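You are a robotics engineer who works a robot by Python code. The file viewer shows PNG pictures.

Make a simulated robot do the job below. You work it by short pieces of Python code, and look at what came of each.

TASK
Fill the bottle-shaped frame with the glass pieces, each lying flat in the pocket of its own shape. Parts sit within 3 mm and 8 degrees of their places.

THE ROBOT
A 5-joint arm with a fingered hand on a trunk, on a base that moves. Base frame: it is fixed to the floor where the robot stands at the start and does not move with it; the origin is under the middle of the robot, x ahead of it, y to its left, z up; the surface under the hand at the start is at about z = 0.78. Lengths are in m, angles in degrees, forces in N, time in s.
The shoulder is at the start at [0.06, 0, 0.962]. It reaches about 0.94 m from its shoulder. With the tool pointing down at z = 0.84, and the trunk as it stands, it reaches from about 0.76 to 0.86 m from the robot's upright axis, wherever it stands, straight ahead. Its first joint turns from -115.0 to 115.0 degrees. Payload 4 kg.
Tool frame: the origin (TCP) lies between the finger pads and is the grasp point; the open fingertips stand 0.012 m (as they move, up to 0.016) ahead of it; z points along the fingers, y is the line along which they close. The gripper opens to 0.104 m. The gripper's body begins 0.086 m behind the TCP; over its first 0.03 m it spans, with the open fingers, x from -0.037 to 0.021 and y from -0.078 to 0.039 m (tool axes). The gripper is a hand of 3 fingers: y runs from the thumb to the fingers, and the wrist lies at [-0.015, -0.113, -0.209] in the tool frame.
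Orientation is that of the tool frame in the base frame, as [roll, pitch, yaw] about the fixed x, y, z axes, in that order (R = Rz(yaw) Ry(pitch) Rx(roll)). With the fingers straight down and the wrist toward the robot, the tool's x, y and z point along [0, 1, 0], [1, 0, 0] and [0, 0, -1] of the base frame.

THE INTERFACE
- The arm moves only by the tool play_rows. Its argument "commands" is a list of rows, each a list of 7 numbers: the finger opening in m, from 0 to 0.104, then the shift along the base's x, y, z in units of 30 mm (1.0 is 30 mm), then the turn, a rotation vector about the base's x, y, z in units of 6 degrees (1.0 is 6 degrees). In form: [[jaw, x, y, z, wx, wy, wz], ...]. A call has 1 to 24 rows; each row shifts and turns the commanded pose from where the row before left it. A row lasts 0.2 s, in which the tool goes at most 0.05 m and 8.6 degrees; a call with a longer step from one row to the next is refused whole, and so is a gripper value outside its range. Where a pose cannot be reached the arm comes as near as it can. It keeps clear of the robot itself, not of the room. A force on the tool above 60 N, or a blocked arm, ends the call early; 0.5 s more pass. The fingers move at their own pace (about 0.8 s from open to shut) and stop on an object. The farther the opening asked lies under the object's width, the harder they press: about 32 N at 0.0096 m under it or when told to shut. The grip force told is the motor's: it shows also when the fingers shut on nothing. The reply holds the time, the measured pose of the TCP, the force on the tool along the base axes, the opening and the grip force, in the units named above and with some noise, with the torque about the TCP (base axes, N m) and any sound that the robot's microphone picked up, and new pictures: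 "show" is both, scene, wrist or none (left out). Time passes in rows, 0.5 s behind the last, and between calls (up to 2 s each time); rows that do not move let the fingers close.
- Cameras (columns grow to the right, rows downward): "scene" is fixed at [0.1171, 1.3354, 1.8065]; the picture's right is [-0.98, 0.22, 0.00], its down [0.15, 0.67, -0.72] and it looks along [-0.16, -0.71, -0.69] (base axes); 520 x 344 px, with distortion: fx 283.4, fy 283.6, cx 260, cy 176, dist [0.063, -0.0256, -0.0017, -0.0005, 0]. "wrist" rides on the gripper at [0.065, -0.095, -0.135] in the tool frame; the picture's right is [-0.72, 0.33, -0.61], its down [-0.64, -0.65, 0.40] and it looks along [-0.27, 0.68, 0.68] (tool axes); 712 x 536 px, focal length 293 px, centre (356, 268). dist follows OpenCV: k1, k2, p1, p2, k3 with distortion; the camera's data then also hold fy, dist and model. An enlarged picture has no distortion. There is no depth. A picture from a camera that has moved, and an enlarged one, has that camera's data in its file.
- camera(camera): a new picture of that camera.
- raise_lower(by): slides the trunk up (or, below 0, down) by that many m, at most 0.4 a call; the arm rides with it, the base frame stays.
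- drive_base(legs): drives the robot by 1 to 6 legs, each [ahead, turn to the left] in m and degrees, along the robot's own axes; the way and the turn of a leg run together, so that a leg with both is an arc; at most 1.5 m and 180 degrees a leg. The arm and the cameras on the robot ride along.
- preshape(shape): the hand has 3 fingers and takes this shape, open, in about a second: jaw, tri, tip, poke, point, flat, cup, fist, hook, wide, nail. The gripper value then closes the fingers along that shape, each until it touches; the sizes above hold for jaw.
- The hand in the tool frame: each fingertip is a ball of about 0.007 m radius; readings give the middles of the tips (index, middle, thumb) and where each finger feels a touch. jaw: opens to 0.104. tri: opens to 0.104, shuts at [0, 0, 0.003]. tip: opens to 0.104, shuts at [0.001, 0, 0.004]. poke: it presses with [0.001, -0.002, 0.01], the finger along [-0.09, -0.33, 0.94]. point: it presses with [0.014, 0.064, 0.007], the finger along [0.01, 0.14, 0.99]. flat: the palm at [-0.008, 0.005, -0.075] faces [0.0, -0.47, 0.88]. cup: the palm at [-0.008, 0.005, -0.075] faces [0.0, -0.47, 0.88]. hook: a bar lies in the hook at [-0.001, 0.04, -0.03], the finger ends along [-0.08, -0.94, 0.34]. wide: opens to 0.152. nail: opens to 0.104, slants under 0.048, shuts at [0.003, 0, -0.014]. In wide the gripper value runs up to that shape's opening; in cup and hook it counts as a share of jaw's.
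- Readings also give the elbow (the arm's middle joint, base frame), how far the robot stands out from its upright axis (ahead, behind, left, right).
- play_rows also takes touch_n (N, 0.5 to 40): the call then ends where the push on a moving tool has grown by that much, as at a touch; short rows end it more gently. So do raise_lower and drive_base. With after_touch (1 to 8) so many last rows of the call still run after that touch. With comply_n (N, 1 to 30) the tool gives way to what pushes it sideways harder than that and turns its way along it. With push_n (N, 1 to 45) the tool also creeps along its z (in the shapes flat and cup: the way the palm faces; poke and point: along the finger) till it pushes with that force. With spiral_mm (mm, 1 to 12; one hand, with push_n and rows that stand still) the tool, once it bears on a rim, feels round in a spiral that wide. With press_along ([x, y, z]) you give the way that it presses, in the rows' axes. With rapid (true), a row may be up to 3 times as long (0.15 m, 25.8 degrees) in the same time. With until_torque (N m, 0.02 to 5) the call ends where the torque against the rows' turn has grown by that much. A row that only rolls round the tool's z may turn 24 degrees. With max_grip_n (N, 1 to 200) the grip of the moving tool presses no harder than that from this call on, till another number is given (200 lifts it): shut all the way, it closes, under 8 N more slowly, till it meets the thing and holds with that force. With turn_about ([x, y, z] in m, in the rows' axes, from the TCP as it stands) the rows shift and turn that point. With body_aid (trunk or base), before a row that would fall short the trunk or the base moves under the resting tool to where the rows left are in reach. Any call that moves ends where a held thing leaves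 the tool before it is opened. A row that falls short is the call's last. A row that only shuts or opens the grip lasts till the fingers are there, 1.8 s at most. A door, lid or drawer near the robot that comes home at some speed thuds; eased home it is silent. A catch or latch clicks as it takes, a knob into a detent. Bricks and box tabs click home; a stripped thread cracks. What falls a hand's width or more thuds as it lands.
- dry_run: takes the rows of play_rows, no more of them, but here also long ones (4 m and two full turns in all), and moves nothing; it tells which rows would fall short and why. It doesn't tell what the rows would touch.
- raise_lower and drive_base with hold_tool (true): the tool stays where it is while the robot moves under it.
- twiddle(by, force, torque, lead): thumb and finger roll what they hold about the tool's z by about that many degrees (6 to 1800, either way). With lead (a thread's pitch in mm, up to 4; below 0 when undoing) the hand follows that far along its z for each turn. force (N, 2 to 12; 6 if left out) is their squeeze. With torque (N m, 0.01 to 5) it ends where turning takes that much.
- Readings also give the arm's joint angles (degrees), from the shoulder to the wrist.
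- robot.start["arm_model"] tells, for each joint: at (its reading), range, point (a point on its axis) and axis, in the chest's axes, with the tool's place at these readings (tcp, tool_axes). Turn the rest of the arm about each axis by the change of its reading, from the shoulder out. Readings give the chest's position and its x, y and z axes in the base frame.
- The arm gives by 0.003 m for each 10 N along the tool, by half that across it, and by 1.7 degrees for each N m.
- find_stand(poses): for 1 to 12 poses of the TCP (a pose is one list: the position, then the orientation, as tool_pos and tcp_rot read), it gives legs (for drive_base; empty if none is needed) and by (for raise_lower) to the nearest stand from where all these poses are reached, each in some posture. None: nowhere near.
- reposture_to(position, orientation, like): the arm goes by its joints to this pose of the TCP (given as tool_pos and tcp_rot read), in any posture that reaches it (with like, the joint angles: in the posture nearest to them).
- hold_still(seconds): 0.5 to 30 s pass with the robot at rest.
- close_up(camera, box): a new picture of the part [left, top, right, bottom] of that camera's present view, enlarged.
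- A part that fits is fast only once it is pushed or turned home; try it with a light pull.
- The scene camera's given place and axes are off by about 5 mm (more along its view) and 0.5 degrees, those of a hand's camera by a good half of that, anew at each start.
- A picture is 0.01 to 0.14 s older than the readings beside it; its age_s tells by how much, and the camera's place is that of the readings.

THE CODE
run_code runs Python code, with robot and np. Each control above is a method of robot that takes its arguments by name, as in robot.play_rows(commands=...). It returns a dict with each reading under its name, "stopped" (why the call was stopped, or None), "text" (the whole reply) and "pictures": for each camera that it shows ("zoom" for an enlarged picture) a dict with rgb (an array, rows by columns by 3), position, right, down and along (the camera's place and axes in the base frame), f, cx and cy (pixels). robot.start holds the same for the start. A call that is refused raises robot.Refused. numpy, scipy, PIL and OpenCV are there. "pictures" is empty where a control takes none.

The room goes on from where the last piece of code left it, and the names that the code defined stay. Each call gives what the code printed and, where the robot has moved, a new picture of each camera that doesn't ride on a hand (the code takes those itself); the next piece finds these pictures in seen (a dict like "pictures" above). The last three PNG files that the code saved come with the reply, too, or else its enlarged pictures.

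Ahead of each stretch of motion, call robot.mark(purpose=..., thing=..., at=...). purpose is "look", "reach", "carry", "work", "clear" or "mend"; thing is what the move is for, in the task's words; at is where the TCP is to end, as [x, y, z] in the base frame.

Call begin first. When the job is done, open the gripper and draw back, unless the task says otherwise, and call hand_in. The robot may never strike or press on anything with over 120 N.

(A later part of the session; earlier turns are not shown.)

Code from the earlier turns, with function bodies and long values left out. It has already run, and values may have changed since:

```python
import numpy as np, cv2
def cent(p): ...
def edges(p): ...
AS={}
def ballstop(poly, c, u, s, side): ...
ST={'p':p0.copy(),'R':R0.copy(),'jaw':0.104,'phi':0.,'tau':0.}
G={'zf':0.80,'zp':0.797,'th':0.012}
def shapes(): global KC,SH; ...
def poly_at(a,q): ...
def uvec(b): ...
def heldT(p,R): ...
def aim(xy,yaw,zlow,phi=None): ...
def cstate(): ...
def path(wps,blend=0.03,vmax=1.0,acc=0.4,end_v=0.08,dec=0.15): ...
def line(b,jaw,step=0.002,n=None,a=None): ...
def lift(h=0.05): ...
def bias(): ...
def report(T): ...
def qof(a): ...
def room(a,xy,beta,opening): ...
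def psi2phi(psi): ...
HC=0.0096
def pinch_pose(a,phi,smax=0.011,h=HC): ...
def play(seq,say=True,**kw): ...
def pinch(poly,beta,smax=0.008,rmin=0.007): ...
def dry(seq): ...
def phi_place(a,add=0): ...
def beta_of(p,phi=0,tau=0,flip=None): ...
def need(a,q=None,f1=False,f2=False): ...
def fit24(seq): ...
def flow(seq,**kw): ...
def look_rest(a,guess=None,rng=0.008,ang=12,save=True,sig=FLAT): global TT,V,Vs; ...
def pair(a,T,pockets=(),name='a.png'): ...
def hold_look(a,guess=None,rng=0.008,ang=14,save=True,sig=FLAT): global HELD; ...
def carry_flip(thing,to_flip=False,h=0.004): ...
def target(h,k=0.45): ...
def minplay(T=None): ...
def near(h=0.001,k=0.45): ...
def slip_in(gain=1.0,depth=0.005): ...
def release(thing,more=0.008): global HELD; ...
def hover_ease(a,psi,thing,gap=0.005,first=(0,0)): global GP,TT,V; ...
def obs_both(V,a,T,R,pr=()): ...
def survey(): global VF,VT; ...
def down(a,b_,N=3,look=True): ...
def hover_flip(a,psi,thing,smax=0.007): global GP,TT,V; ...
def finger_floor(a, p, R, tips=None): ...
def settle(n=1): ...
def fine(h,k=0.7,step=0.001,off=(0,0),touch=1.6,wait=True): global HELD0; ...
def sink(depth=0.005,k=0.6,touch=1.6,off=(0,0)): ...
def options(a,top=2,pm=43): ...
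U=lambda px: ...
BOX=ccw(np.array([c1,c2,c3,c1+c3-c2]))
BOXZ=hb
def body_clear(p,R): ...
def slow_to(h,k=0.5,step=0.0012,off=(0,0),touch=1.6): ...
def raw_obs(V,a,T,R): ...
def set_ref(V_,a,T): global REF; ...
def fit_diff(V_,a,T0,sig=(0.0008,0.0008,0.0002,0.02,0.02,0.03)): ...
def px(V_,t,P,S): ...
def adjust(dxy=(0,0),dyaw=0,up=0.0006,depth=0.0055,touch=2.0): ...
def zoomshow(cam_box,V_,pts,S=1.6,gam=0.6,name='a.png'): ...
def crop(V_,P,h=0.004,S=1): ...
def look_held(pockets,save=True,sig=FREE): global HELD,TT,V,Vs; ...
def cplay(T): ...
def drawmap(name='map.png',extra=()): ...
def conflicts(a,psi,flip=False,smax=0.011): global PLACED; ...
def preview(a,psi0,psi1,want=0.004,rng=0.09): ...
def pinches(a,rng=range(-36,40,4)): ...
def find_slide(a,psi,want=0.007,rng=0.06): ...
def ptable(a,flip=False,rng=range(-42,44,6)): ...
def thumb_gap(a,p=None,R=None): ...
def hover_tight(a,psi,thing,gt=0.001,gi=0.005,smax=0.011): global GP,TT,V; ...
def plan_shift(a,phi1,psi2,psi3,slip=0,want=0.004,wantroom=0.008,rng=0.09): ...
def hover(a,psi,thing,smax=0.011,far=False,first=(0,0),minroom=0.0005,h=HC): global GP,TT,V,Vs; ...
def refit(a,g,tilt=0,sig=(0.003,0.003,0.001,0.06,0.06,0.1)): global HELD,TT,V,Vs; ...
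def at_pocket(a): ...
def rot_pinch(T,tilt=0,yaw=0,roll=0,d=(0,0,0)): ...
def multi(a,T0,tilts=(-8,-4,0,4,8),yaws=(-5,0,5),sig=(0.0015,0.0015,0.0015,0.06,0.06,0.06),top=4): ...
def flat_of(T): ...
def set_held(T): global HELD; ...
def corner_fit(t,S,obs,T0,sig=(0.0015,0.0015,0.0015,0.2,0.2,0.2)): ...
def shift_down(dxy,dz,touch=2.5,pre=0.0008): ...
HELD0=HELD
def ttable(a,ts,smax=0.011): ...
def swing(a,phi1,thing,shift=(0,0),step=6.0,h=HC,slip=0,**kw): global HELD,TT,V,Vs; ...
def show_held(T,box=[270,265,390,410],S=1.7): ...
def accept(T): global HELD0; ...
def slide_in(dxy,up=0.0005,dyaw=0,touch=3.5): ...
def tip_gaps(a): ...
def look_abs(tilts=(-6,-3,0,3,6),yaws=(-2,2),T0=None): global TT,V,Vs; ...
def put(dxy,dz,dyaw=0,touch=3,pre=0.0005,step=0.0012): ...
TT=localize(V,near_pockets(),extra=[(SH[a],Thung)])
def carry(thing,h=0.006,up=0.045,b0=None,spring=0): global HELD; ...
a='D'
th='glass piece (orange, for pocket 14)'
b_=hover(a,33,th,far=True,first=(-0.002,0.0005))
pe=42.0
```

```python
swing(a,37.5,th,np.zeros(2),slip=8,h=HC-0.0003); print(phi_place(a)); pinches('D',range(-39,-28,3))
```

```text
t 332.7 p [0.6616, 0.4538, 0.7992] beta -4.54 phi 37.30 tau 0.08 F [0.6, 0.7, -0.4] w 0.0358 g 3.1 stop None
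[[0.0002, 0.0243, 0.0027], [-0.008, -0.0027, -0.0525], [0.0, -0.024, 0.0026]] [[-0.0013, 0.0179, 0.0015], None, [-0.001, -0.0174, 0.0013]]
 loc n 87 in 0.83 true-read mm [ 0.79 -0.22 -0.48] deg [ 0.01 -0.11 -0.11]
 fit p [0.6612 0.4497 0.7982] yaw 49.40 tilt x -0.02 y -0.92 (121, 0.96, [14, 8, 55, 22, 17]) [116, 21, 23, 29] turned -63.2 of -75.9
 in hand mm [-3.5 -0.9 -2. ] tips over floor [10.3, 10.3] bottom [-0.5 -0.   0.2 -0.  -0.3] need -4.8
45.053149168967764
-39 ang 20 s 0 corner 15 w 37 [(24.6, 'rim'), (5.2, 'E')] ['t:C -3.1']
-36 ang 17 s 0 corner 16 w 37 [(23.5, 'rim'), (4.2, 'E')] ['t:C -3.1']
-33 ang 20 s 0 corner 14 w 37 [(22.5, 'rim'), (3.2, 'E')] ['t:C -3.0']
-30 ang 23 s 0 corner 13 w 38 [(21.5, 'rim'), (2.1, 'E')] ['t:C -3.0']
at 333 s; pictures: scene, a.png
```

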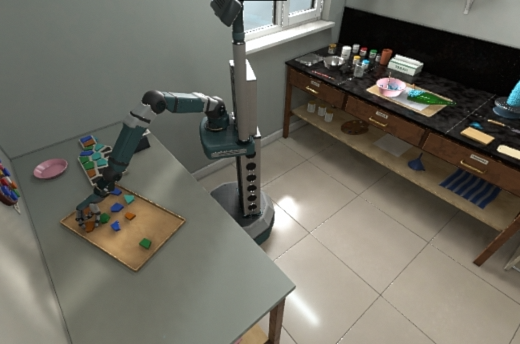

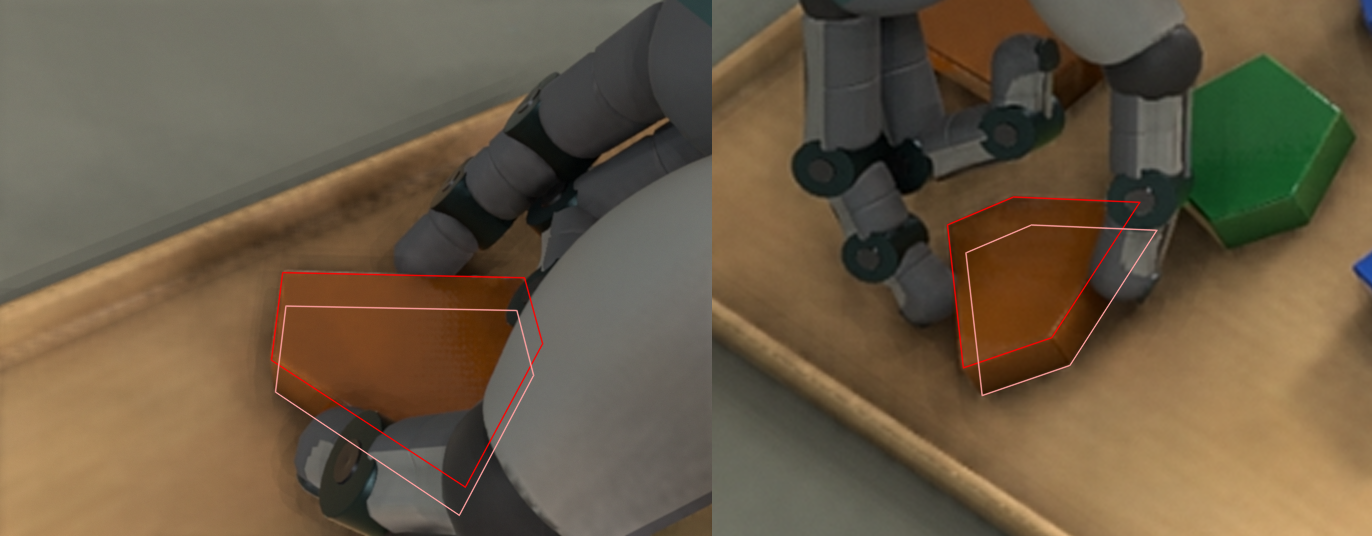

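```python
swing(a,46.5,th,np.array([0.009,0.001]),slip=1,h=HC+0.001); pinches('D',range(-39,-28,3))
```

```text
t 333.9 p [0.6711, 0.4549, 0.7998] beta -10.10 phi 46.50 tau -0.00 F [0.1, -0.2, -0.3] w 0.0357 g 2.7 stop None
[[0.0002, 0.0243, 0.0027], [-0.008, -0.0027, -0.0525], [0.0, -0.024, 0.0026]] [[-0.0008, 0.0173, 0.002], None, [-0.0017, -0.0177, 0.0013]]
 loc n 74 in 0.55 true-read mm [ 0.26 -0.86 -0.7 ] deg [-0.09 -0.22 -0.05]
 fit p [0.6705 0.4501 0.798 ] yaw 43.96 tilt x -0.22 y 0.36 (120, 0.93, [13, 9, 53, 22, 15]) [112, 112, 112, 112] turned -5.4 of -5.6
 in hand mm [-3.6 -0.1 -2.2] tips over floor [11.1, 10.9] bottom [-0.1 -0.3 -0.4 -0.5 -0.4] need 0.2
-39 ang 19 s 0 corner 15 w 37 [(18.4, 'rim'), (12.5, 'E')] ['t:C -3.0']
-36 ang 22 s 0 corner 13 w 37 [(17.3, 'rim'), (11.4, 'E')] ['t:C -3.0']
-33 ang 25 s 0 corner 12 w 38 [(16.2, 'rim'), (10.2, 'E')] ['t:C -2.9']
-30 ang 28 s 0 corner 10 w 38 [(15.1, 'rim'), (8.9, 'E')] ['t:C -2.9']
at 334 s; pictures: scene, a.png
```

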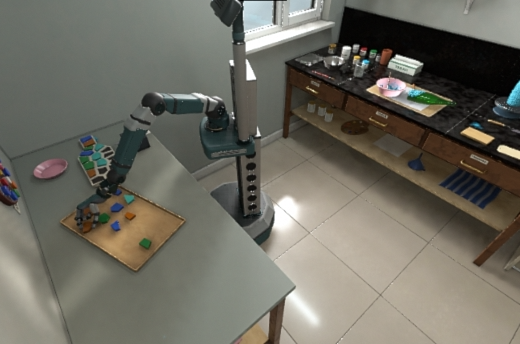

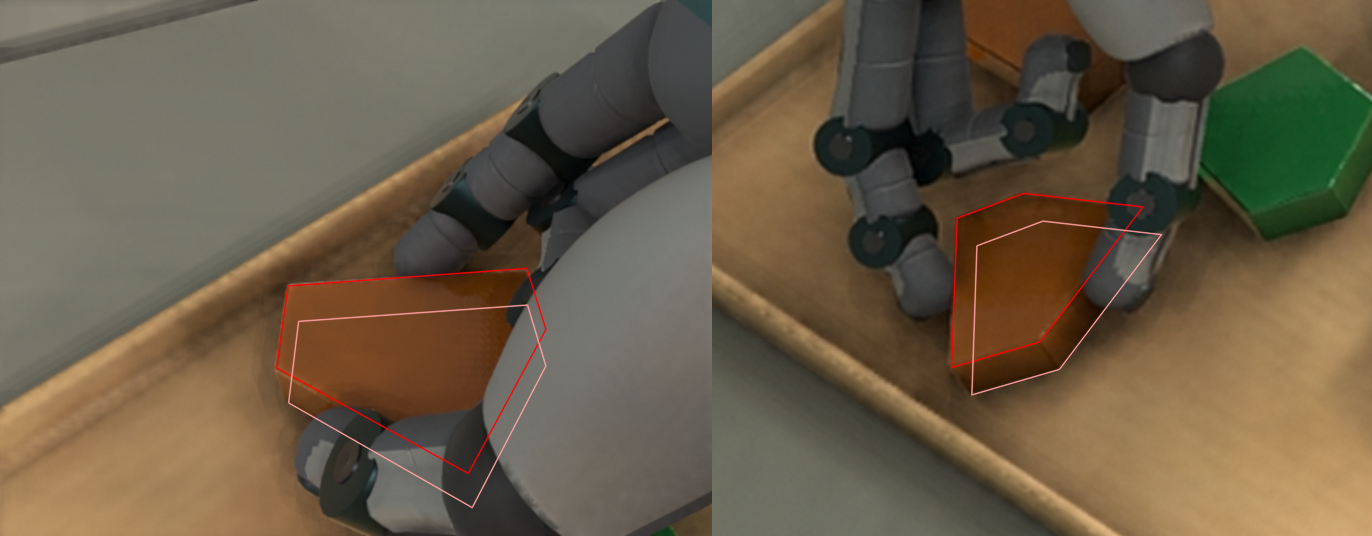

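```python
def com_shift(a,C,b,r=0.0057):
    # sideways shift that puts the line between the two contact points through the centre of mass
    poly=poly_at(a,qof(a)); c=cent(poly); u=uvec(b); v=uvec(b+90); t,n,d,L=edges(poly); s=(C[:2]-c)@v; out=[]
    for sg in (1,-1):
        k=[i for i in range(len(n)) if sg*n[i]@u>0.2]; lam=[(d[i]+r-n[i]@(c+s*v))/(sg*n[i]@u) for i in k]; i=k[int(np.argmin(lam))]; out.append(s-r*n[i]@v)
    return -np.mean(out)*v
def regrip_low(a,psi,thing,h=0.0105,N=4,more=0.011):
    phi=psi2phi(psi); p,b,w,ang,s,C=pinch_pose(a,phi,0.011,h); ds=com_shift(a,C,b); p=p+np.r_[ds,0]; b_=bias(); op=round(max(w,ST['r']['width'])+more,4)
    print('phi %.1f ang %.0f w %.4f shift'%(phi,ang,w),(ds*1000).round(1),room(a,p[:2],b,op),b_.round(4))
    c0=cstate(); c1=np.r_[p+0.8*b_[:3],phi,0]; robot.mark(purpose='reach',thing=thing,at=[float(v) for v in p])
    r=play(line(c0,op,n=1)+line(c1,op,0.003,a=c0)+line(c1,0.0,n=1,a=c1),max_grip_n=N); print(r['fingertips'],r.get('touch')); hold_look(a,rng=0.003,ang=6)
regrip_low(a,-35,th); print(phi_place(a)); at_pocket(a)
```

```text
phi 31.8 ang 23 w 0.0375 shift [0.  1.7] [(12.0, 'rim'), (7.7, 'E')] [-0.001   0.0017 -0.0005  0.0471  0.2332]
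t 337.4 p [0.6702, 0.4504, 0.7983] beta -1.25 phi 31.80 tau -0.08 F [0.6, -1.5, 0.3] w 0.035 g 3.4 stop None
[[0.0009, 0.0241, 0.0036], [-0.0081, -0.0034, -0.0517], [0.0002, -0.0271, 0.0029]] [[0.0001, 0.0192, 0.0042], None, [-0.0018, -0.0207, 0.0025]]
 loc n 99 in 0.82 true-read mm [0.43 0.16 1.44] deg [0.01 0.07 0.1 ]
 fit D p [0.6703 0.4508 0.7983] yaw 44.08 tilt x -0.00 y -0.00 (133, 0.95, [14, 8, 55, 22, 28])
  score 0.60
 in hand mm [-0.5 -0.3  1.3] tips over floor [10.8, 11.0] need 0.2 bias [-0.0015  0.0005 -0.      0.0379  0.0182]
31.018700410405142
at pocket [ 6.76400e-01 -8.20000e-02  8.13100e-01  3.10414e+01 -1.42000e-02] [0.6 0.7 0.7 0.  0.1] [(1.8, 'M'), (2.6, 'frame')]
at 337 s; pictures: scene, a.png
```

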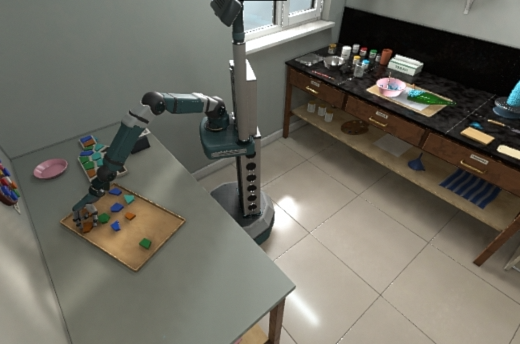

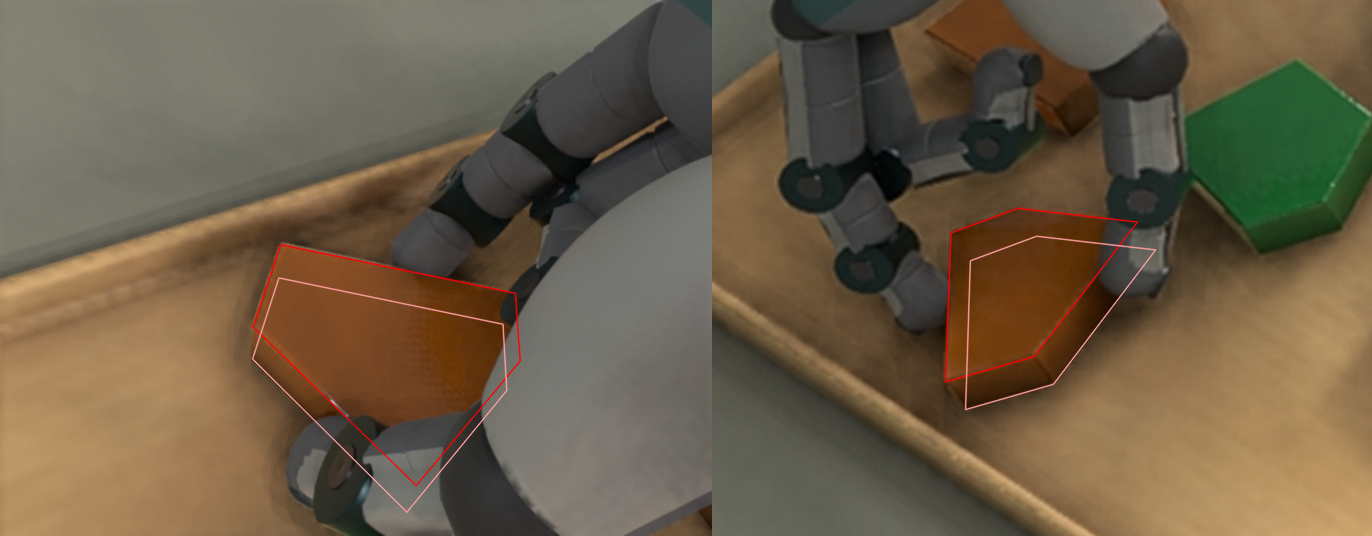

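```python
x=aim(KC[AS[a]],0,G['zf']+0.006); sq=path([lift(0.045),(x[0],x[1],x[2]+0.032,x[3],x[4],0),(*x,0)],blend=[0.025,0.025]); m=min(body_clear(p_,R_)['box'] for p_,R_,_ in sq); print('least room to the box',m); assert m>0.012
T=carry(th,h=0.006,b0=[-0.0006,0.0026,0.0006,0,0.2])
```

```text
least room to the box 0.022
at pocket phi 31.0 tau -0.0 tilt 0.8 {'box': 0.014, 'wall': 0.166, 'floor': 0.02} [(1.8, 'M'), (2.6, 'frame')]
t 341.5 p [0.676, -0.0829, 0.8201] beta -45.49 phi 31.10 tau 0.34 F [0.1, 0.3, -0.4] w 0.0356 g 4.0 stop None
 settled by [-0.1  0.   0.1] [[0.0009, 0.0245, 0.0035], [-0.0079, -0.0029, -0.0553], [-0.0007, -0.025, 0.0033]] [[-0.001, 0.0188, 0.0032], None, [-0.0029, -0.0187, 0.0013]]
 loc n 329 in 0.84 true-read mm [ 1.21 -1.17 -0.32] deg [-0.13 -0.2  -0.06]
118 -3 2 (134, 0.88, [0, 6, 52, 16, 44])
 err mm [-0.04 -3.29] yaw 0.24 play [-0.7 -2.1 -0.9  3.9  4.1] bottom over rim [6.3 7.6 7.6 4.6 4.4]
117 -6 2 (133, 0.88, [0, 6, 52, 15, 44])
 err mm [-0.02 -3.27] yaw 0.08 play [-0.6 -2.1 -0.9  3.9  4.2] bottom over rim [6.4 7.7 7.6 4.5 4.3]
117 -3 -2 (131, 0.89, [0, 6, 51, 16, 44])
 err mm [-0.06 -3.26] yaw 0.01 play [-0.6 -2.1 -0.8  3.9  4.1] bottom over rim [6.4 7.7 7.7 4.6 4.4]
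 moved in hand mm [-0.6 -0.8 -1.1] deg [-0.8 -2.6 -1.1]
 flat: err mm [-0.13 -3.49] yaw 0.24 play [-0.7 -2.2 -1.   3.9  4.1] bottom over rim [4.4 4.4 4.4 4.4 4.4]
 corners (play to its two walls, height): [([-0.7, 4.3], 6.3), ([-2.1, -0.5], 7.6), ([-2.0, -0.9], 7.6), ([-0.7, 3.9], 4.6), ([4.0, 4.1], 4.4)]
 ref [(4, np.float64(0.0), 25), (2, np.float64(0.0), 48), (3, np.float64(0.0), 19), (4, np.float64(-0.01195472007580531), 16)]
 bias [-1.300e-03  4.700e-03 -1.000e-04 -1.068e-01  7.490e-02] fingers may sink [(6.2, 'M'), (8.6, 'frame')]
at 342 s; pictures: scene, b.png, a.png
```

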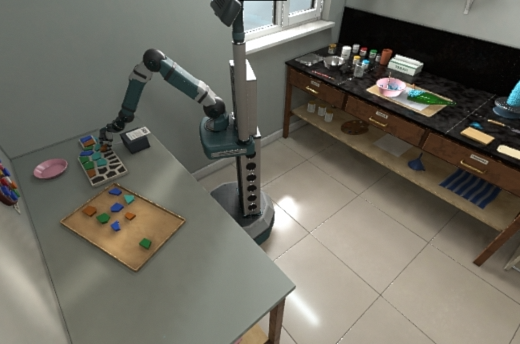

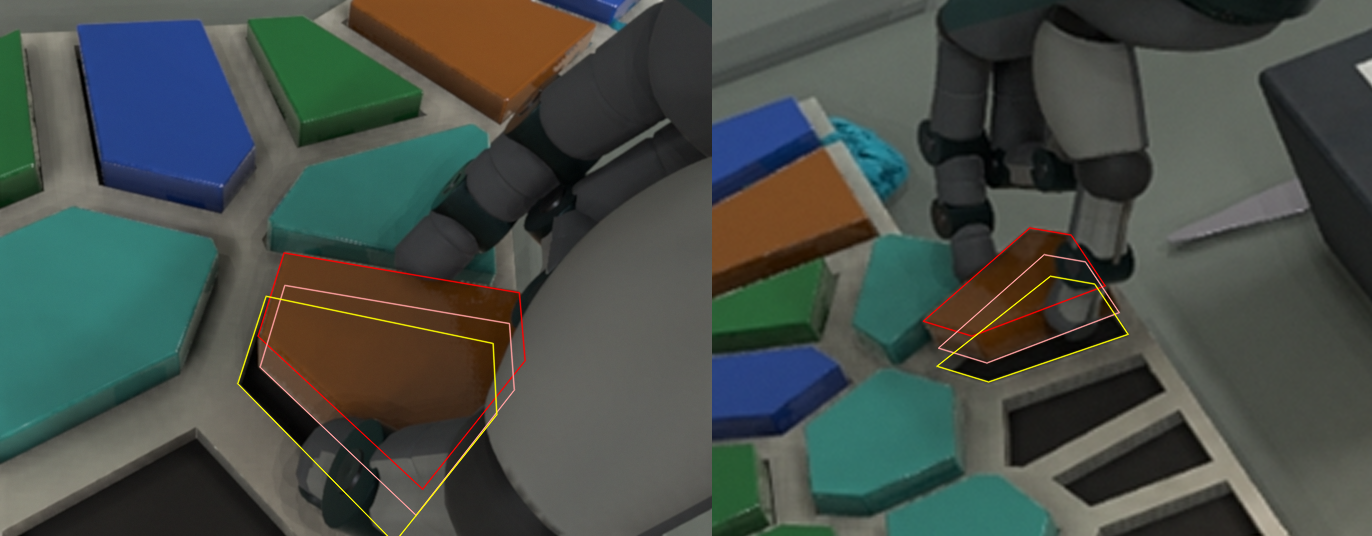

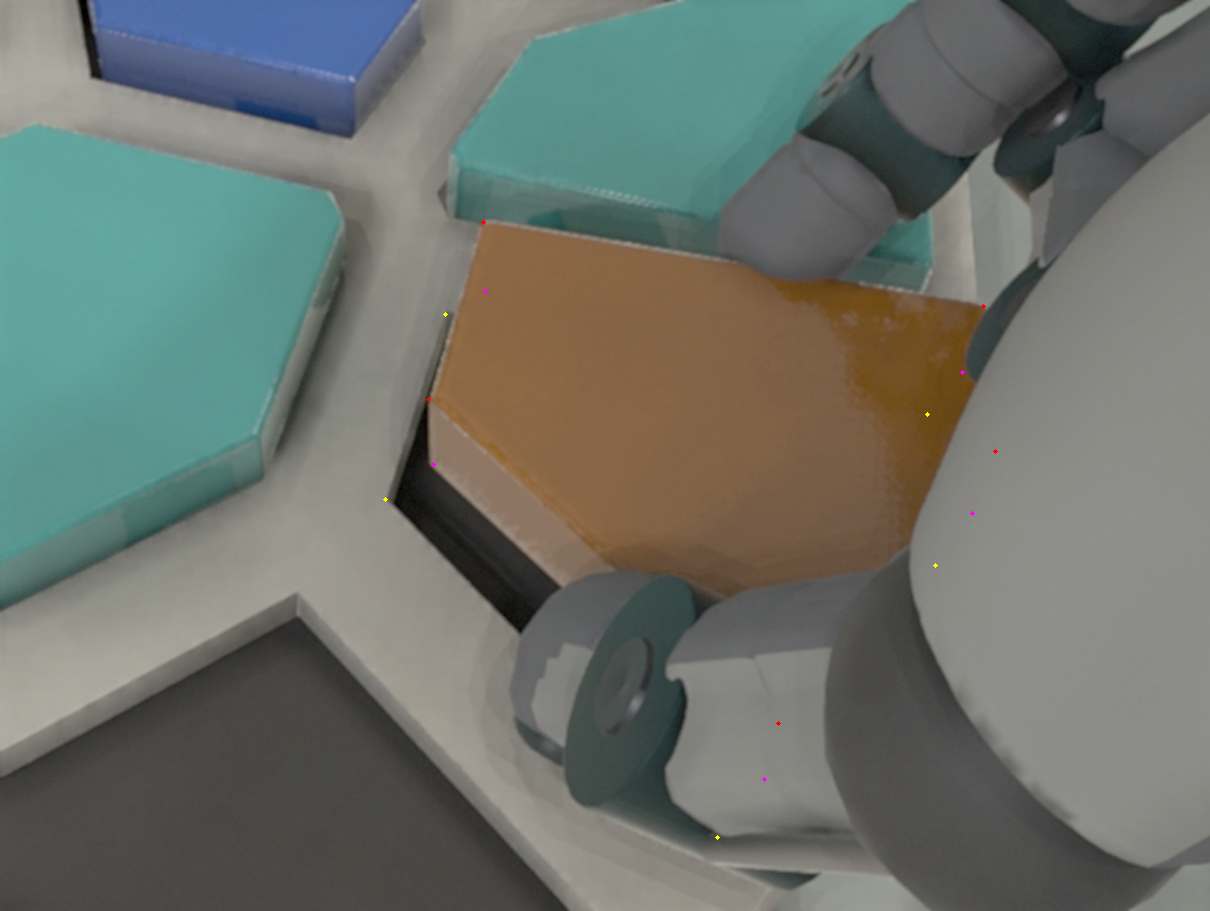

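```python
T=put([0.0002,0.0028],0.0030,0.0)
```

```text
t 343.7 p [0.6761, -0.0797, 0.8157] beta -45.34 phi 31.20 tau 0.43 F [-0.5, -0.7, -0.3] w 0.0337 g 3.9 stop None
[[-0.002, 0.0188, 0.0026], None, [-0.0026, -0.0192, 0.0017]]
 settled by [0.1 0.  0.2] [[0.0009, 0.0245, 0.0035], [-0.0079, -0.0029, -0.0553], [-0.0007, -0.025, 0.0033]] [[-0.0006, 0.0188, 0.0036], None, [-0.0032, -0.0199, 0.0021]]
 loc n 310 in 0.84 true-read mm [ 0.85 -0.81 -0.03] deg [-0.07 -0.15 -0.  ]
 edges (no., z, n, mm since pick): [(4, np.float64(0.0), 15, 0.24), (2, np.float64(0.0), 30, 0.01), (3, np.float64(0.0), 11, 0.16), (4, np.float64(-0.01195472007580531), 10, 0.51)] in 0.91
 since pick: mm [ 0.32 -0.85 -0.89] deg [-0.2  1.1  0.1]
 err mm [-0.69  0.88] yaw 0.32 play [ 0.6  1.3  1.9  0.7 -0.1] bottom over rim [3.  4.  4.1 2.1 1.9]
 flat: err mm [-0.74  0.74] yaw 0.32 play [ 0.5  1.3  1.9  0.7 -0.1] bottom over rim [1.9 1.9 1.9 1.9 1.9]
 corners (play to its two walls, height): [([0.2, 0.6], 3.0), ([0.8, 1.3], 4.0), ([1.4, 1.9], 4.1), ([0.7, 2.2], 2.1), ([-0.1, 0.8], 1.9)]
 bias [-0.0011  0.0039  0.0009  0.0847 -0.0814] fingers may sink [(4.4, 'M'), (4.6, 'frame')] [0.29, 0.19, -0.67]
at 344 s; pictures: scene, a.png
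```

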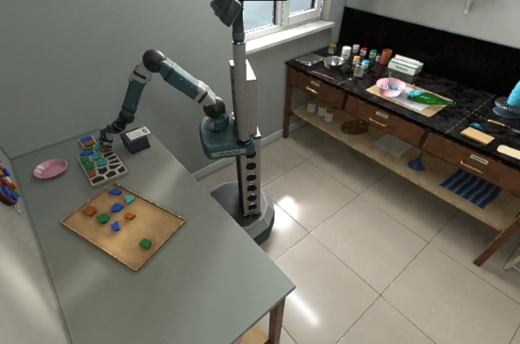

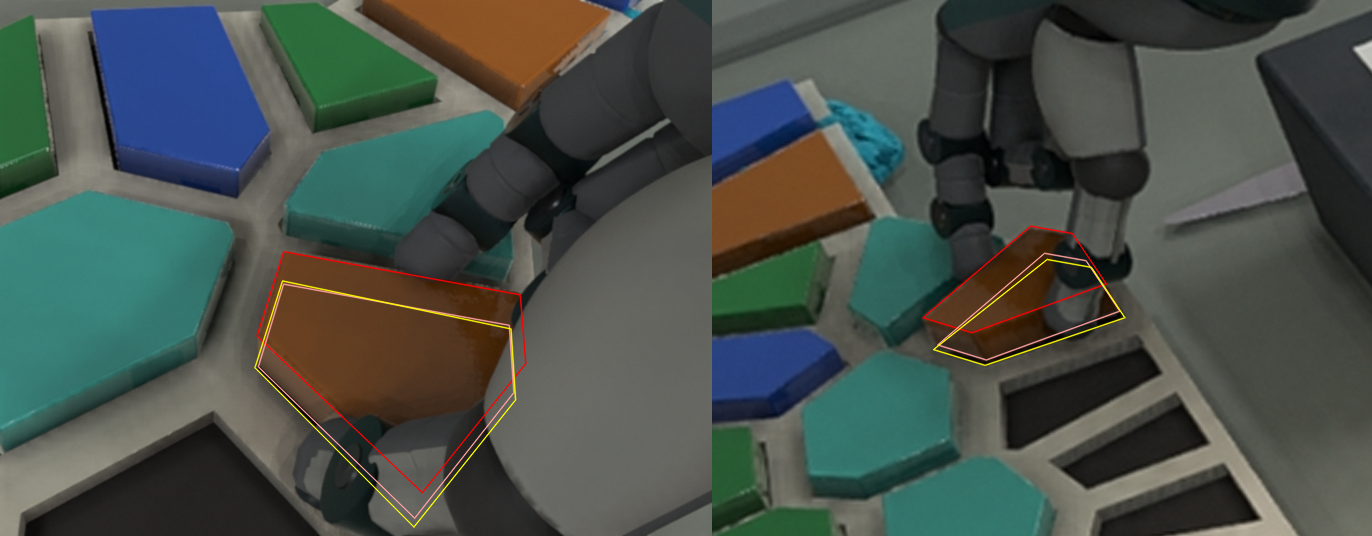

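```python
FREE=(0.0005,0.0005,0.0005,0.07,0.07,0.04); look_held.__defaults__=(True,FREE)
HELD=HELD0; report(heldT(*TT)); T=look_abs(tilts=(-2,0,2),yaws=(-1,1))
```

```text
err mm [-0.09  0.3 ] yaw 0.46 play [0.8 1.1 1.  0.9 0.7] bottom over rim [2.4 3.5 3.5 0.6 0.5]
 loc n 314 in 0.84 true-read mm [ 0.86 -0.81 -0.04] deg [-0.07 -0.16 -0.  ]
103 2 1 (124, 0.83, [0, 6, 42, 21, 34])
 err mm [-0.29  0.4 ] yaw 1.47 play [0.4 1.1 0.8 0.5 0.1] bottom over rim [1.6 2.9 3.2 1.5 1. ]
100 0 -1 (127, 0.79, [0, 6, 48, 17, 29])
 err mm [-0.19  0.4 ] yaw 0.84 play [0.6 1.1 1.  0.7 0.4] bottom over rim [1.8 3.  3.3 1.2 0.8]
100 -2 1 (125, 0.8, [0, 6, 42, 19, 33])
 err mm [-0.31  0.41] yaw 1.22 play [0.4 1.1 0.9 0.6 0.2] bottom over rim [1.7 3.  3.3 1.4 1. ]
 moved in hand mm [-0.5  0.  -0. ] deg [-0.   1.5 -1.2]
 flat: err mm [-0.29  0.26] yaw 1.47 play [0.4 1.1 0.8 0.5 0.1] bottom over rim [1. 1. 1. 1. 1.]
 corners (play to its two walls, height): [([0.4, 1.2], 1.6), ([1.1, 1.2], 2.9), ([0.8, 1.5], 3.2), ([0.5, 2.1], 1.5), ([0.1, 1.1], 1.0)]
 ref [(4, np.float64(-0.0), 23), (2, np.float64(0.0), 48), (3, np.float64(0.0), 19), (4, np.float64(-0.01195472007580531), 16)]
 bias [-0.0011  0.0039  0.0009  0.0817 -0.0796] fingers may sink [(4.4, 'M'), (4.6, 'frame')]
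at 344 s; pictures: b.png, a.png
```

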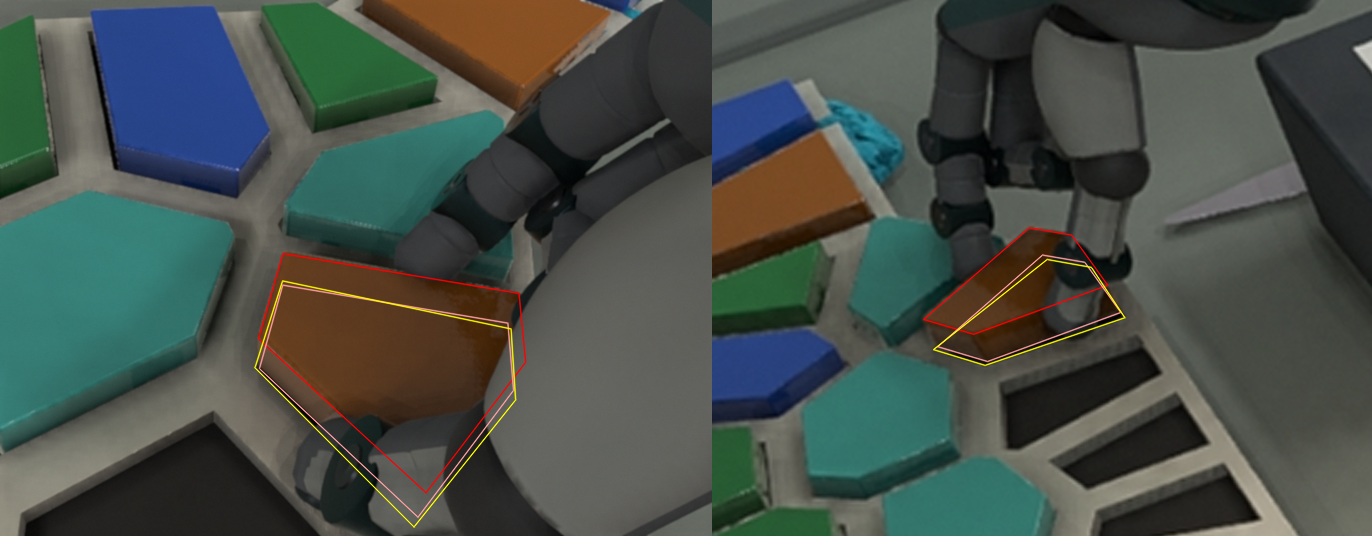

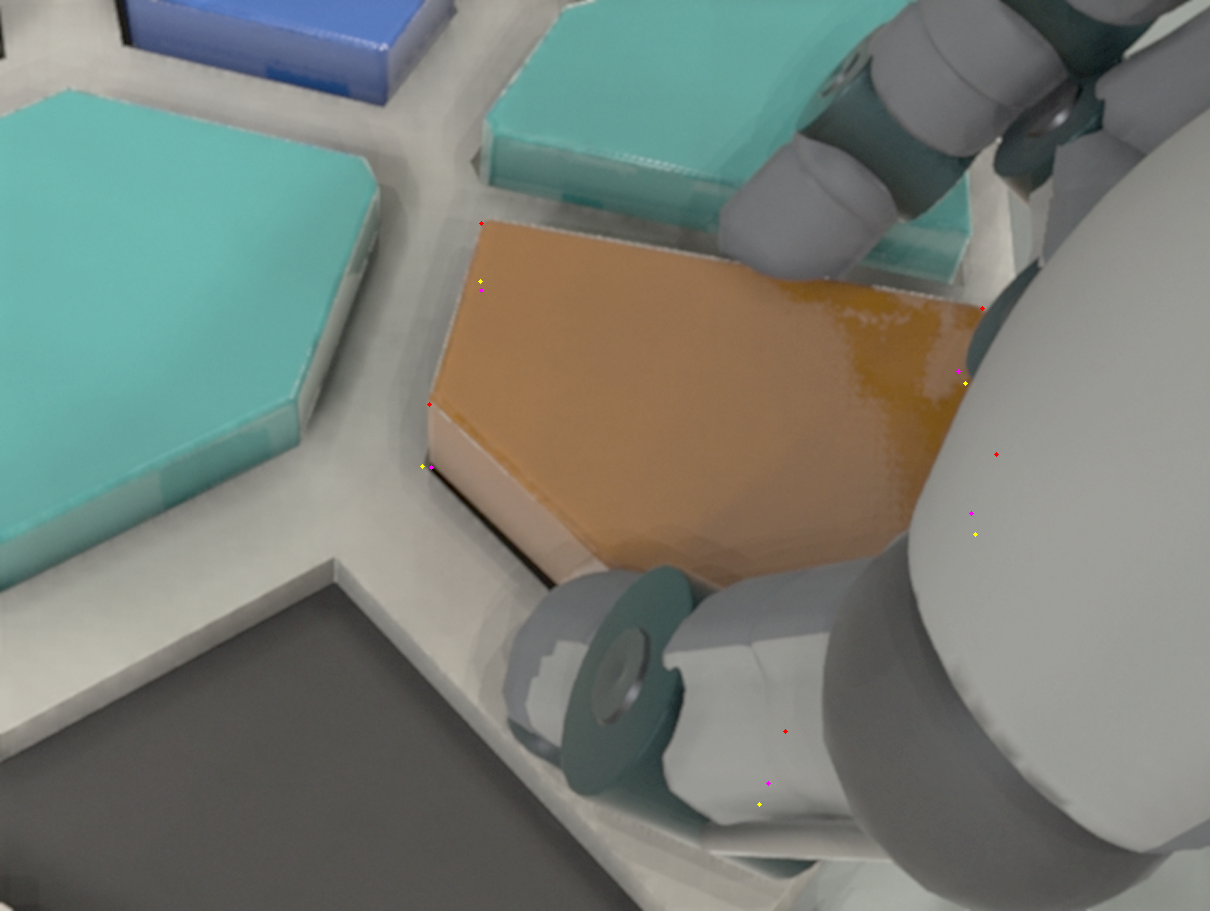

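```python
T=put([0.0003,-0.0005],0.0046,-0.7,touch=2.5,step=0.001,pre=0.0002)
```

```text
t 346.3 p [0.6772, -0.0788, 0.8109] beta -45.84 phi 31.90 tau 0.25 F [0.7, -0.4, -0.6] w 0.0346 g 4.1 stop None
[[-0.001, 0.0205, 0.0027], None, [-0.0018, -0.0195, 0.0024]]
 settled by [-0.8 -1.   1.5] [[0.0002, 0.0235, 0.0035], [-0.0079, -0.0029, -0.0553], [0.0006, -0.0252, 0.0036]] [[-0.0021, 0.0189, 0.0046], None, [-0.0025, -0.0201, 0.0033]]
 loc n 303 in 0.85 true-read mm [ 1.48 -1.35 -0.44] deg [-0.11 -0.19 -0.07]
 edges (no., z, n, mm since pick): [(4, np.float64(-0.0), 13, 0.08), (2, np.float64(0.0), 30, -0.71), (3, np.float64(0.0), 11, 0.33)] in 0.91
 since pick: mm [ 0.11 -0.09  0.1 ] deg [ 2.4 -0.5 -0.1]
 err mm [0.42 0.16] yaw 2.23 play [ 0.6  1.2 -0.2  0.1  0.3] bottom over rim [-1.6 -1.4 -1.5 -2.7 -2.6]
 flat: err mm [0.37 0.11] yaw 2.23 play [ 0.6  1.2 -0.1  0.1  0.3] bottom over rim [-2.7 -2.7 -2.7 -2.7 -2.7]
 corners (play to its two walls, height): [([0.6, 1.9], -1.6), ([1.2, 1.9], -1.4), ([-0.2, 1.8], -1.5), ([0.1, 1.8], -2.7), ([0.3, 0.9], -2.6)]
 bias [-0.0017  0.0039  0.0002  0.1494  0.138 ] fingers may sink [(0.3, 'M'), (1.1, 'frame')] [0.01, 0.03, 0.24]
at 347 s; pictures: scene, a.png
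```

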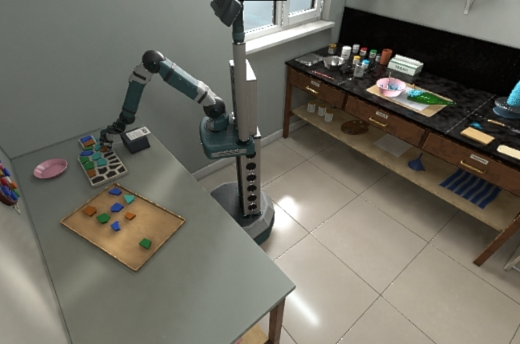

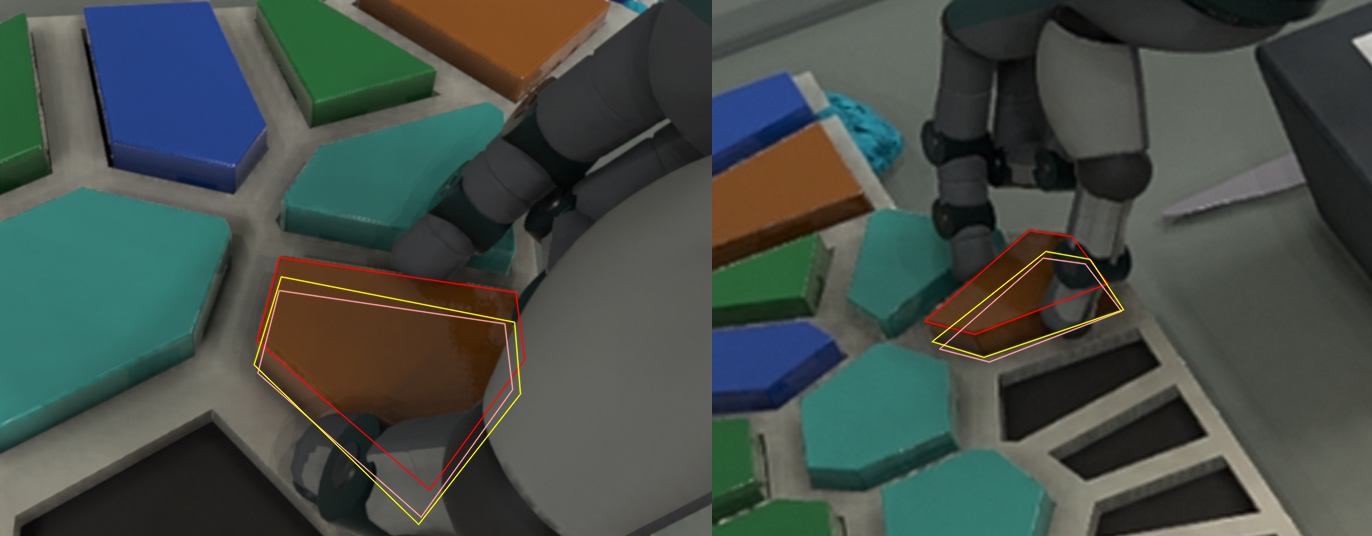

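```python
T=look_abs(tilts=(-2,0,2),yaws=(-2,0))
```

```text
loc n 312 in 0.85 true-read mm [ 1.5  -1.35 -0.43] deg [-0.11 -0.19 -0.07]
93 -2 0 (106, 0.88, [0, 6, 44, 18, 25])
 err mm [0.4  0.17] yaw 1.98 play [ 0.7  1.2 -0.1  0.1  0.3] bottom over rim [-1.6 -1.2 -1.2 -2.1 -2.2]
92 -2 -2 (106, 0.87, [0, 6, 43, 18, 25])
 err mm [0.39 0.18] yaw 1.85 play [0.8 1.2 0.  0.2 0.4] bottom over rim [-1.6 -1.2 -1.2 -2.2 -2.2]
92 0 -2 (106, 0.87, [0, 6, 43, 18, 25])
 err mm [0.4  0.17] yaw 1.96 play [ 0.7  1.2 -0.   0.1  0.4] bottom over rim [-1.7 -1.2 -1.2 -2.1 -2.2]
 moved in hand mm [-0.1  0.   0.3] deg [-0.5  0.4 -0. ]
 flat: err mm [0.37 0.11] yaw 1.98 play [ 0.7  1.2 -0.1  0.1  0.3] bottom over rim [-2.2 -2.2 -2.2 -2.2 -2.2]
 corners (play to its two walls, height): [([0.7, 1.8], -1.6), ([1.2, 1.9], -1.2), ([-0.1, 1.8], -1.2), ([0.1, 1.7], -2.1), ([0.3, 0.8], -2.2)]
 ref [(4, np.float64(-0.0), 21), (2, np.float64(0.0), 48), (3, np.float64(0.0), 19), (4, np.float64(-0.01195472007580531), 15)]
 bias [-0.0018  0.0039  0.0002  0.1502  0.1387] fingers may sink [(0.3, 'M'), (1.1, 'frame')]
at 347 s; pictures: b.png, a.png
```

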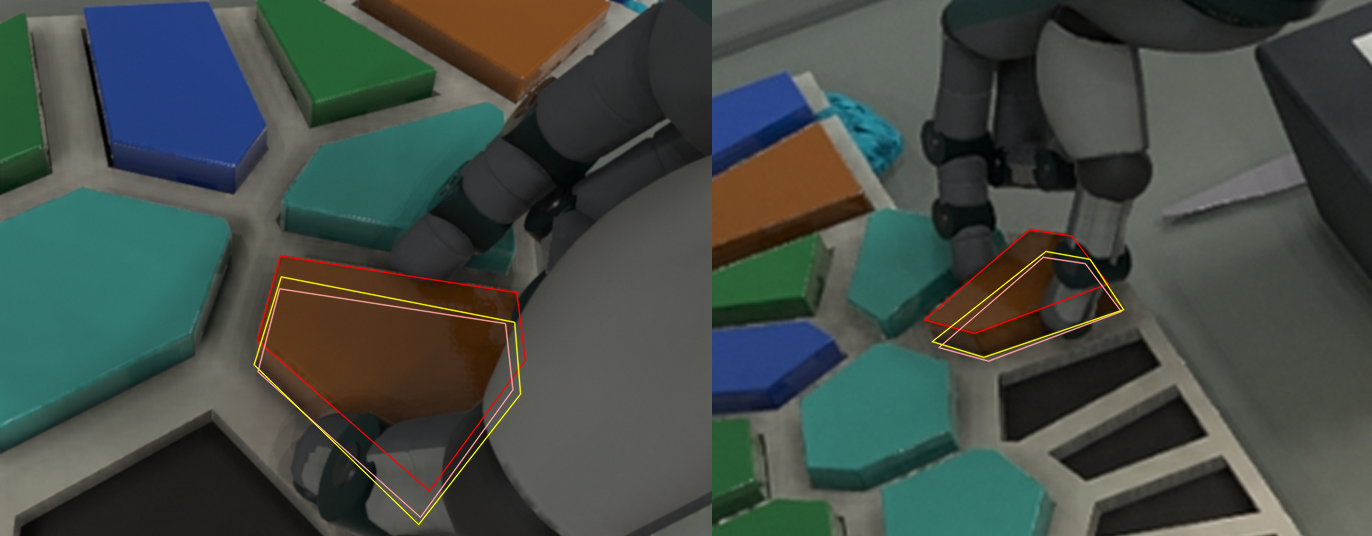

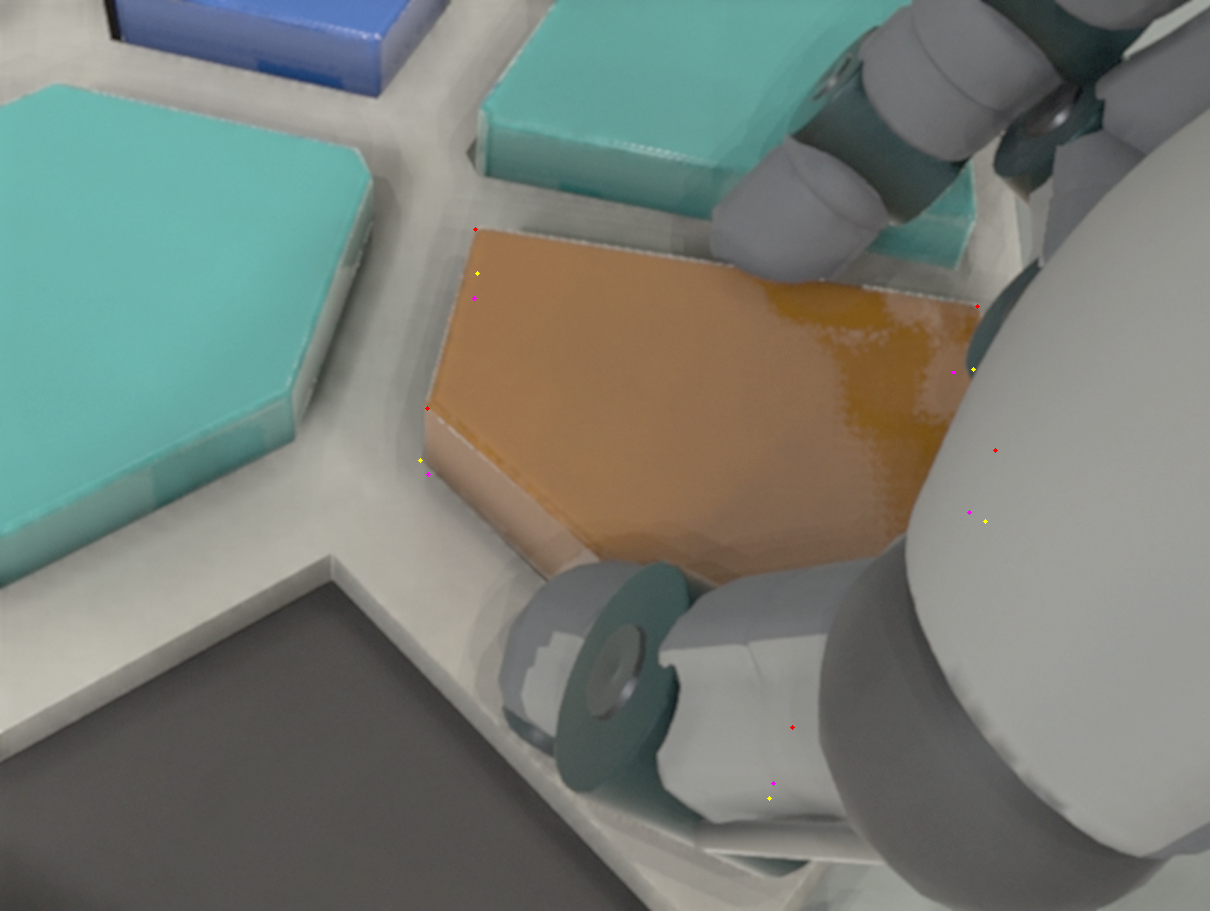

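```python
release(th,more=0.006)
```

```text
t 347.6 p [0.6762, -0.0796, 0.8123] beta -45.84 phi 31.90 tau 0.25 F [-0.4, 0.9, 0.1] w 0.0377 g 0.1 stop None
[[0.0003, 0.0322, 0.0061], None, None]
 loc n 320 in 0.86 true-read mm [ 1.54 -1.34 -0.42] deg [-0.12 -0.17 -0.05]
 seat D None d mm [-0.4  0.1] yaw 1.8 top over rim [6.4 6.9 7.4 7.8 7.3] (103, 0.92, [0, 5, 47, 17, 26])
 seat D 135 d mm [-0.3  0.1] yaw 1.7 top over rim [6.9 7.2 7.4 7.7 7.4] (97, 0.93, [0, 5, 46, 18, 21])
at 348 s; pictures: scene, a.png
```

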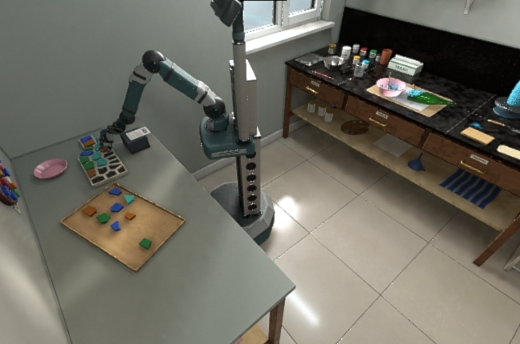

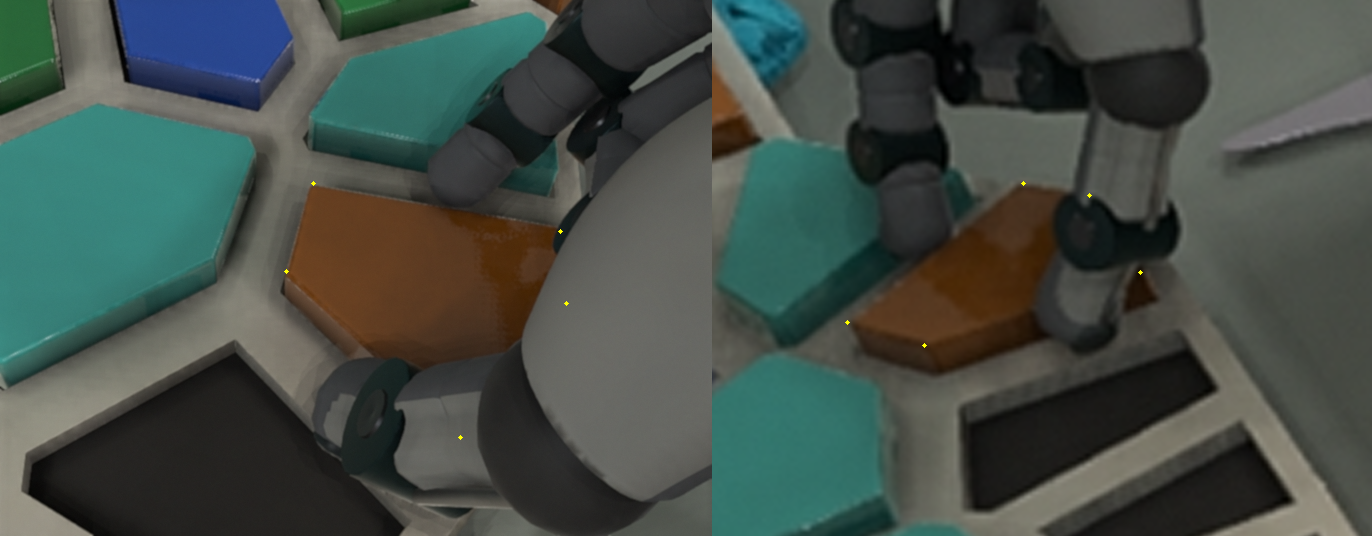

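```python
survey(); drawmap()
def ranges(a,smax=0.008):
    q=qof(a); d0=beta_of([*q[:2],0.8])-q[2]; c=cent(SH[a]); out=[]
    for t_ in range(-90,90,4):
        b=d0-t_; sc,ang,s,rm,w,m=pinch(SH[a],b,smax); f=ballstop(SH[a],c,uvec(b),s,1); tt=ballstop(SH[a],c,uvec(b),s,-1)
        if ang<=28 and rm>=0.0055: out.append('%d:(%.0f,%.0f|c%.0f s%.0f)'%(t_,f[1],tt[1],rm*1000,s*1000))
    print(a,'need %.0f'%need(a),' '.join(out))
for a in 'ACEFGHIN': ranges(a)
```

```text
survey: doubtful [] frame edges 703 median off mm 0.16
A need 84 -90:(20,-19|c6 s-1) -46:(-28,15|c14 s0) -42:(-24,11|c16 s0) -38:(-20,7|c17 s0) -34:(-16,3|c15 s0) -30:(-12,-1|c13 s0) -26:(-8,-5|c11 s0) -22:(-4,-9|c9 s0) -18:(0,-13|c8 s-1) -14:(4,-17|c8 s-3) -10:(8,-21|c7 s-4) -6:(12,-25|c7 s-6) 2:(20,13|c8 s8) 6:(24,9|c8 s6) 58:(-13,12|c8 s3) 62:(-9,8|c7 s0) 66:(-5,4|c9 s0) 70:(-1,-0|c12 s0) 74:(3,-4|c14 s0) 78:(7,-8|c13 s0) 82:(11,-12|c10 s0) 86:(15,-16|c8 s0)
C need 97 -46:(-10,26|c8 s1) -42:(-6,22|c9 s0) -38:(-2,18|c10 s0) -34:(2,14|c12 s0) -30:(6,10|c14 s0) -26:(10,6|c15 s0) -22:(14,2|c17 s0) -18:(18,-2|c18 s0) -14:(22,-6|c18 s0) -10:(26,-10|c17 s0) 54:(-28,12|c8 s0) 58:(-24,8|c10 s0) 62:(-20,4|c12 s0) 66:(-16,0|c9 s0) 70:(-12,-4|c7 s0) 74:(-8,-8|c7 s-2) 78:(-4,-12|c8 s-5) 82:(0,-16|c6 s-6)
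E need 10 -90:(-24,7|c6 s-8) -86:(-20,3|c7 s-7) -82:(-16,-1|c8 s-5) -78:(-12,-5|c8 s-3) -74:(-8,-9|c7 s0) -70:(-4,-13|c9 s0) -66:(-0,-17|c7 s0) -26:(-24,19|c10 s0) -22:(-20,15|c12 s0) -18:(-16,11|c14 s0) -14:(-12,7|c15 s0) -10:(-8,3|c16 s0) -6:(-4,-1|c14 s0) -2:(-0,-5|c12 s0) 2:(4,-9|c10 s0) 6:(8,-13|c8 s0) 10:(12,-17|c7 s-1) 14:(16,-21|c7 s-3) 18:(20,-25|c7 s-5) 70:(-27,-18|c7 s0) 74:(-23,-22|c8 s-1) 78:(-19,-26|c7 s-3)
F need -90 -90:(15,-16|c7 s2) -86:(19,-20|c7 s4) -38:(5,24|c10 s0) -34:(9,20|c11 s0) -30:(13,16|c9 s0) -26:(17,12|c8 s1) -22:(21,8|c8 s3) -18:(25,4|c8 s5) -6:(-23,-8|c7 s-8) -2:(-19,-12|c7 s-6) 2:(-15,-16|c7 s-4) 6:(-11,-20|c7 s-2) 10:(-7,-24|c7 s0) 14:(-3,-28|c8 s0) 54:(-20,21|c7 s-2) 58:(-16,17|c7 s0) 62:(-12,13|c9 s0) 66:(-8,9|c11 s0) 70:(-4,5|c13 s0) 74:(0,1|c13 s0) 78:(4,-3|c11 s0) 82:(8,-7|c9 s0) 86:(12,-11|c7 s0)
G need -83 -14:(-24,-21|c8 s-4) -10:(-20,-25|c7 s-5) 2:(-8,16|c7 s8) 6:(-4,12|c7 s6) 10:(-0,8|c8 s5) 14:(4,4|c8 s3) 18:(8,0|c7 s1) 22:(12,-4|c8 s0) 26:(16,-8|c10 s0) 30:(20,-12|c9 s0) 34:(24,-16|c8 s-1) 38:(28,-20|c8 s-3)
H need -64 -86:(-24,-2|c7 s-6) -82:(-20,-6|c7 s-4) -78:(-16,-10|c7 s-2) -74:(-12,-14|c7 s0) -70:(-8,-18|c9 s0) -66:(-4,-22|c8 s1) -62:(-0,-26|c6 s2) -2:(-7,26|c17 s0) 2:(-3,22|c18 s0) 6:(1,18|c18 s0) 10:(5,14|c17 s0) 14:(9,10|c15 s0) 18:(13,6|c14 s0) 22:(17,2|c12 s0) 26:(21,-2|c11 s0) 30:(25,-6|c9 s0)
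I need 114 -90:(3,-17|c7 s-2) -86:(7,-21|c7 s-4) -26:(-26,11|c10 s0) -22:(-22,7|c11 s0) -18:(-18,3|c13 s0) -14:(-14,-1|c14 s0) -10:(-10,-5|c16 s0) -6:(-6,-9|c17 s0) -2:(-2,-13|c17 s0) 2:(2,-17|c16 s0) 6:(6,-21|c14 s0) 10:(10,-25|c13 s0) 70:(-3,17|c7 s-1) 74:(1,13|c8 s0) 78:(5,9|c10 s0) 82:(9,5|c9 s0) 86:(13,1|c7 s0)
N need -157 -90:(15,8|c11 s0) -86:(19,4|c13 s0) -82:(23,0|c13 s0) -78:(27,-4|c11 s0) -18:(-26,23|c11 s0) -14:(-22,19|c13 s0) -10:(-18,15|c14 s0) -6:(-14,11|c16 s0) -2:(-10,7|c17 s0) 2:(-6,3|c16 s0) 6:(-2,-1|c14 s0) 10:(2,-5|c13 s0) 14:(6,-9|c11 s0) 18:(10,-13|c9 s0) 22:(14,-17|c8 s0) 26:(18,-21|c7 s-1) 30:(22,-25|c8 s-3) 74:(-24,1|c6 s-4) 78:(-20,-3|c8 s-3) 82:(-16,-7|c8 s-1) 86:(-12,-11|c9 s0)
at 348 s; pictures: map.png
```

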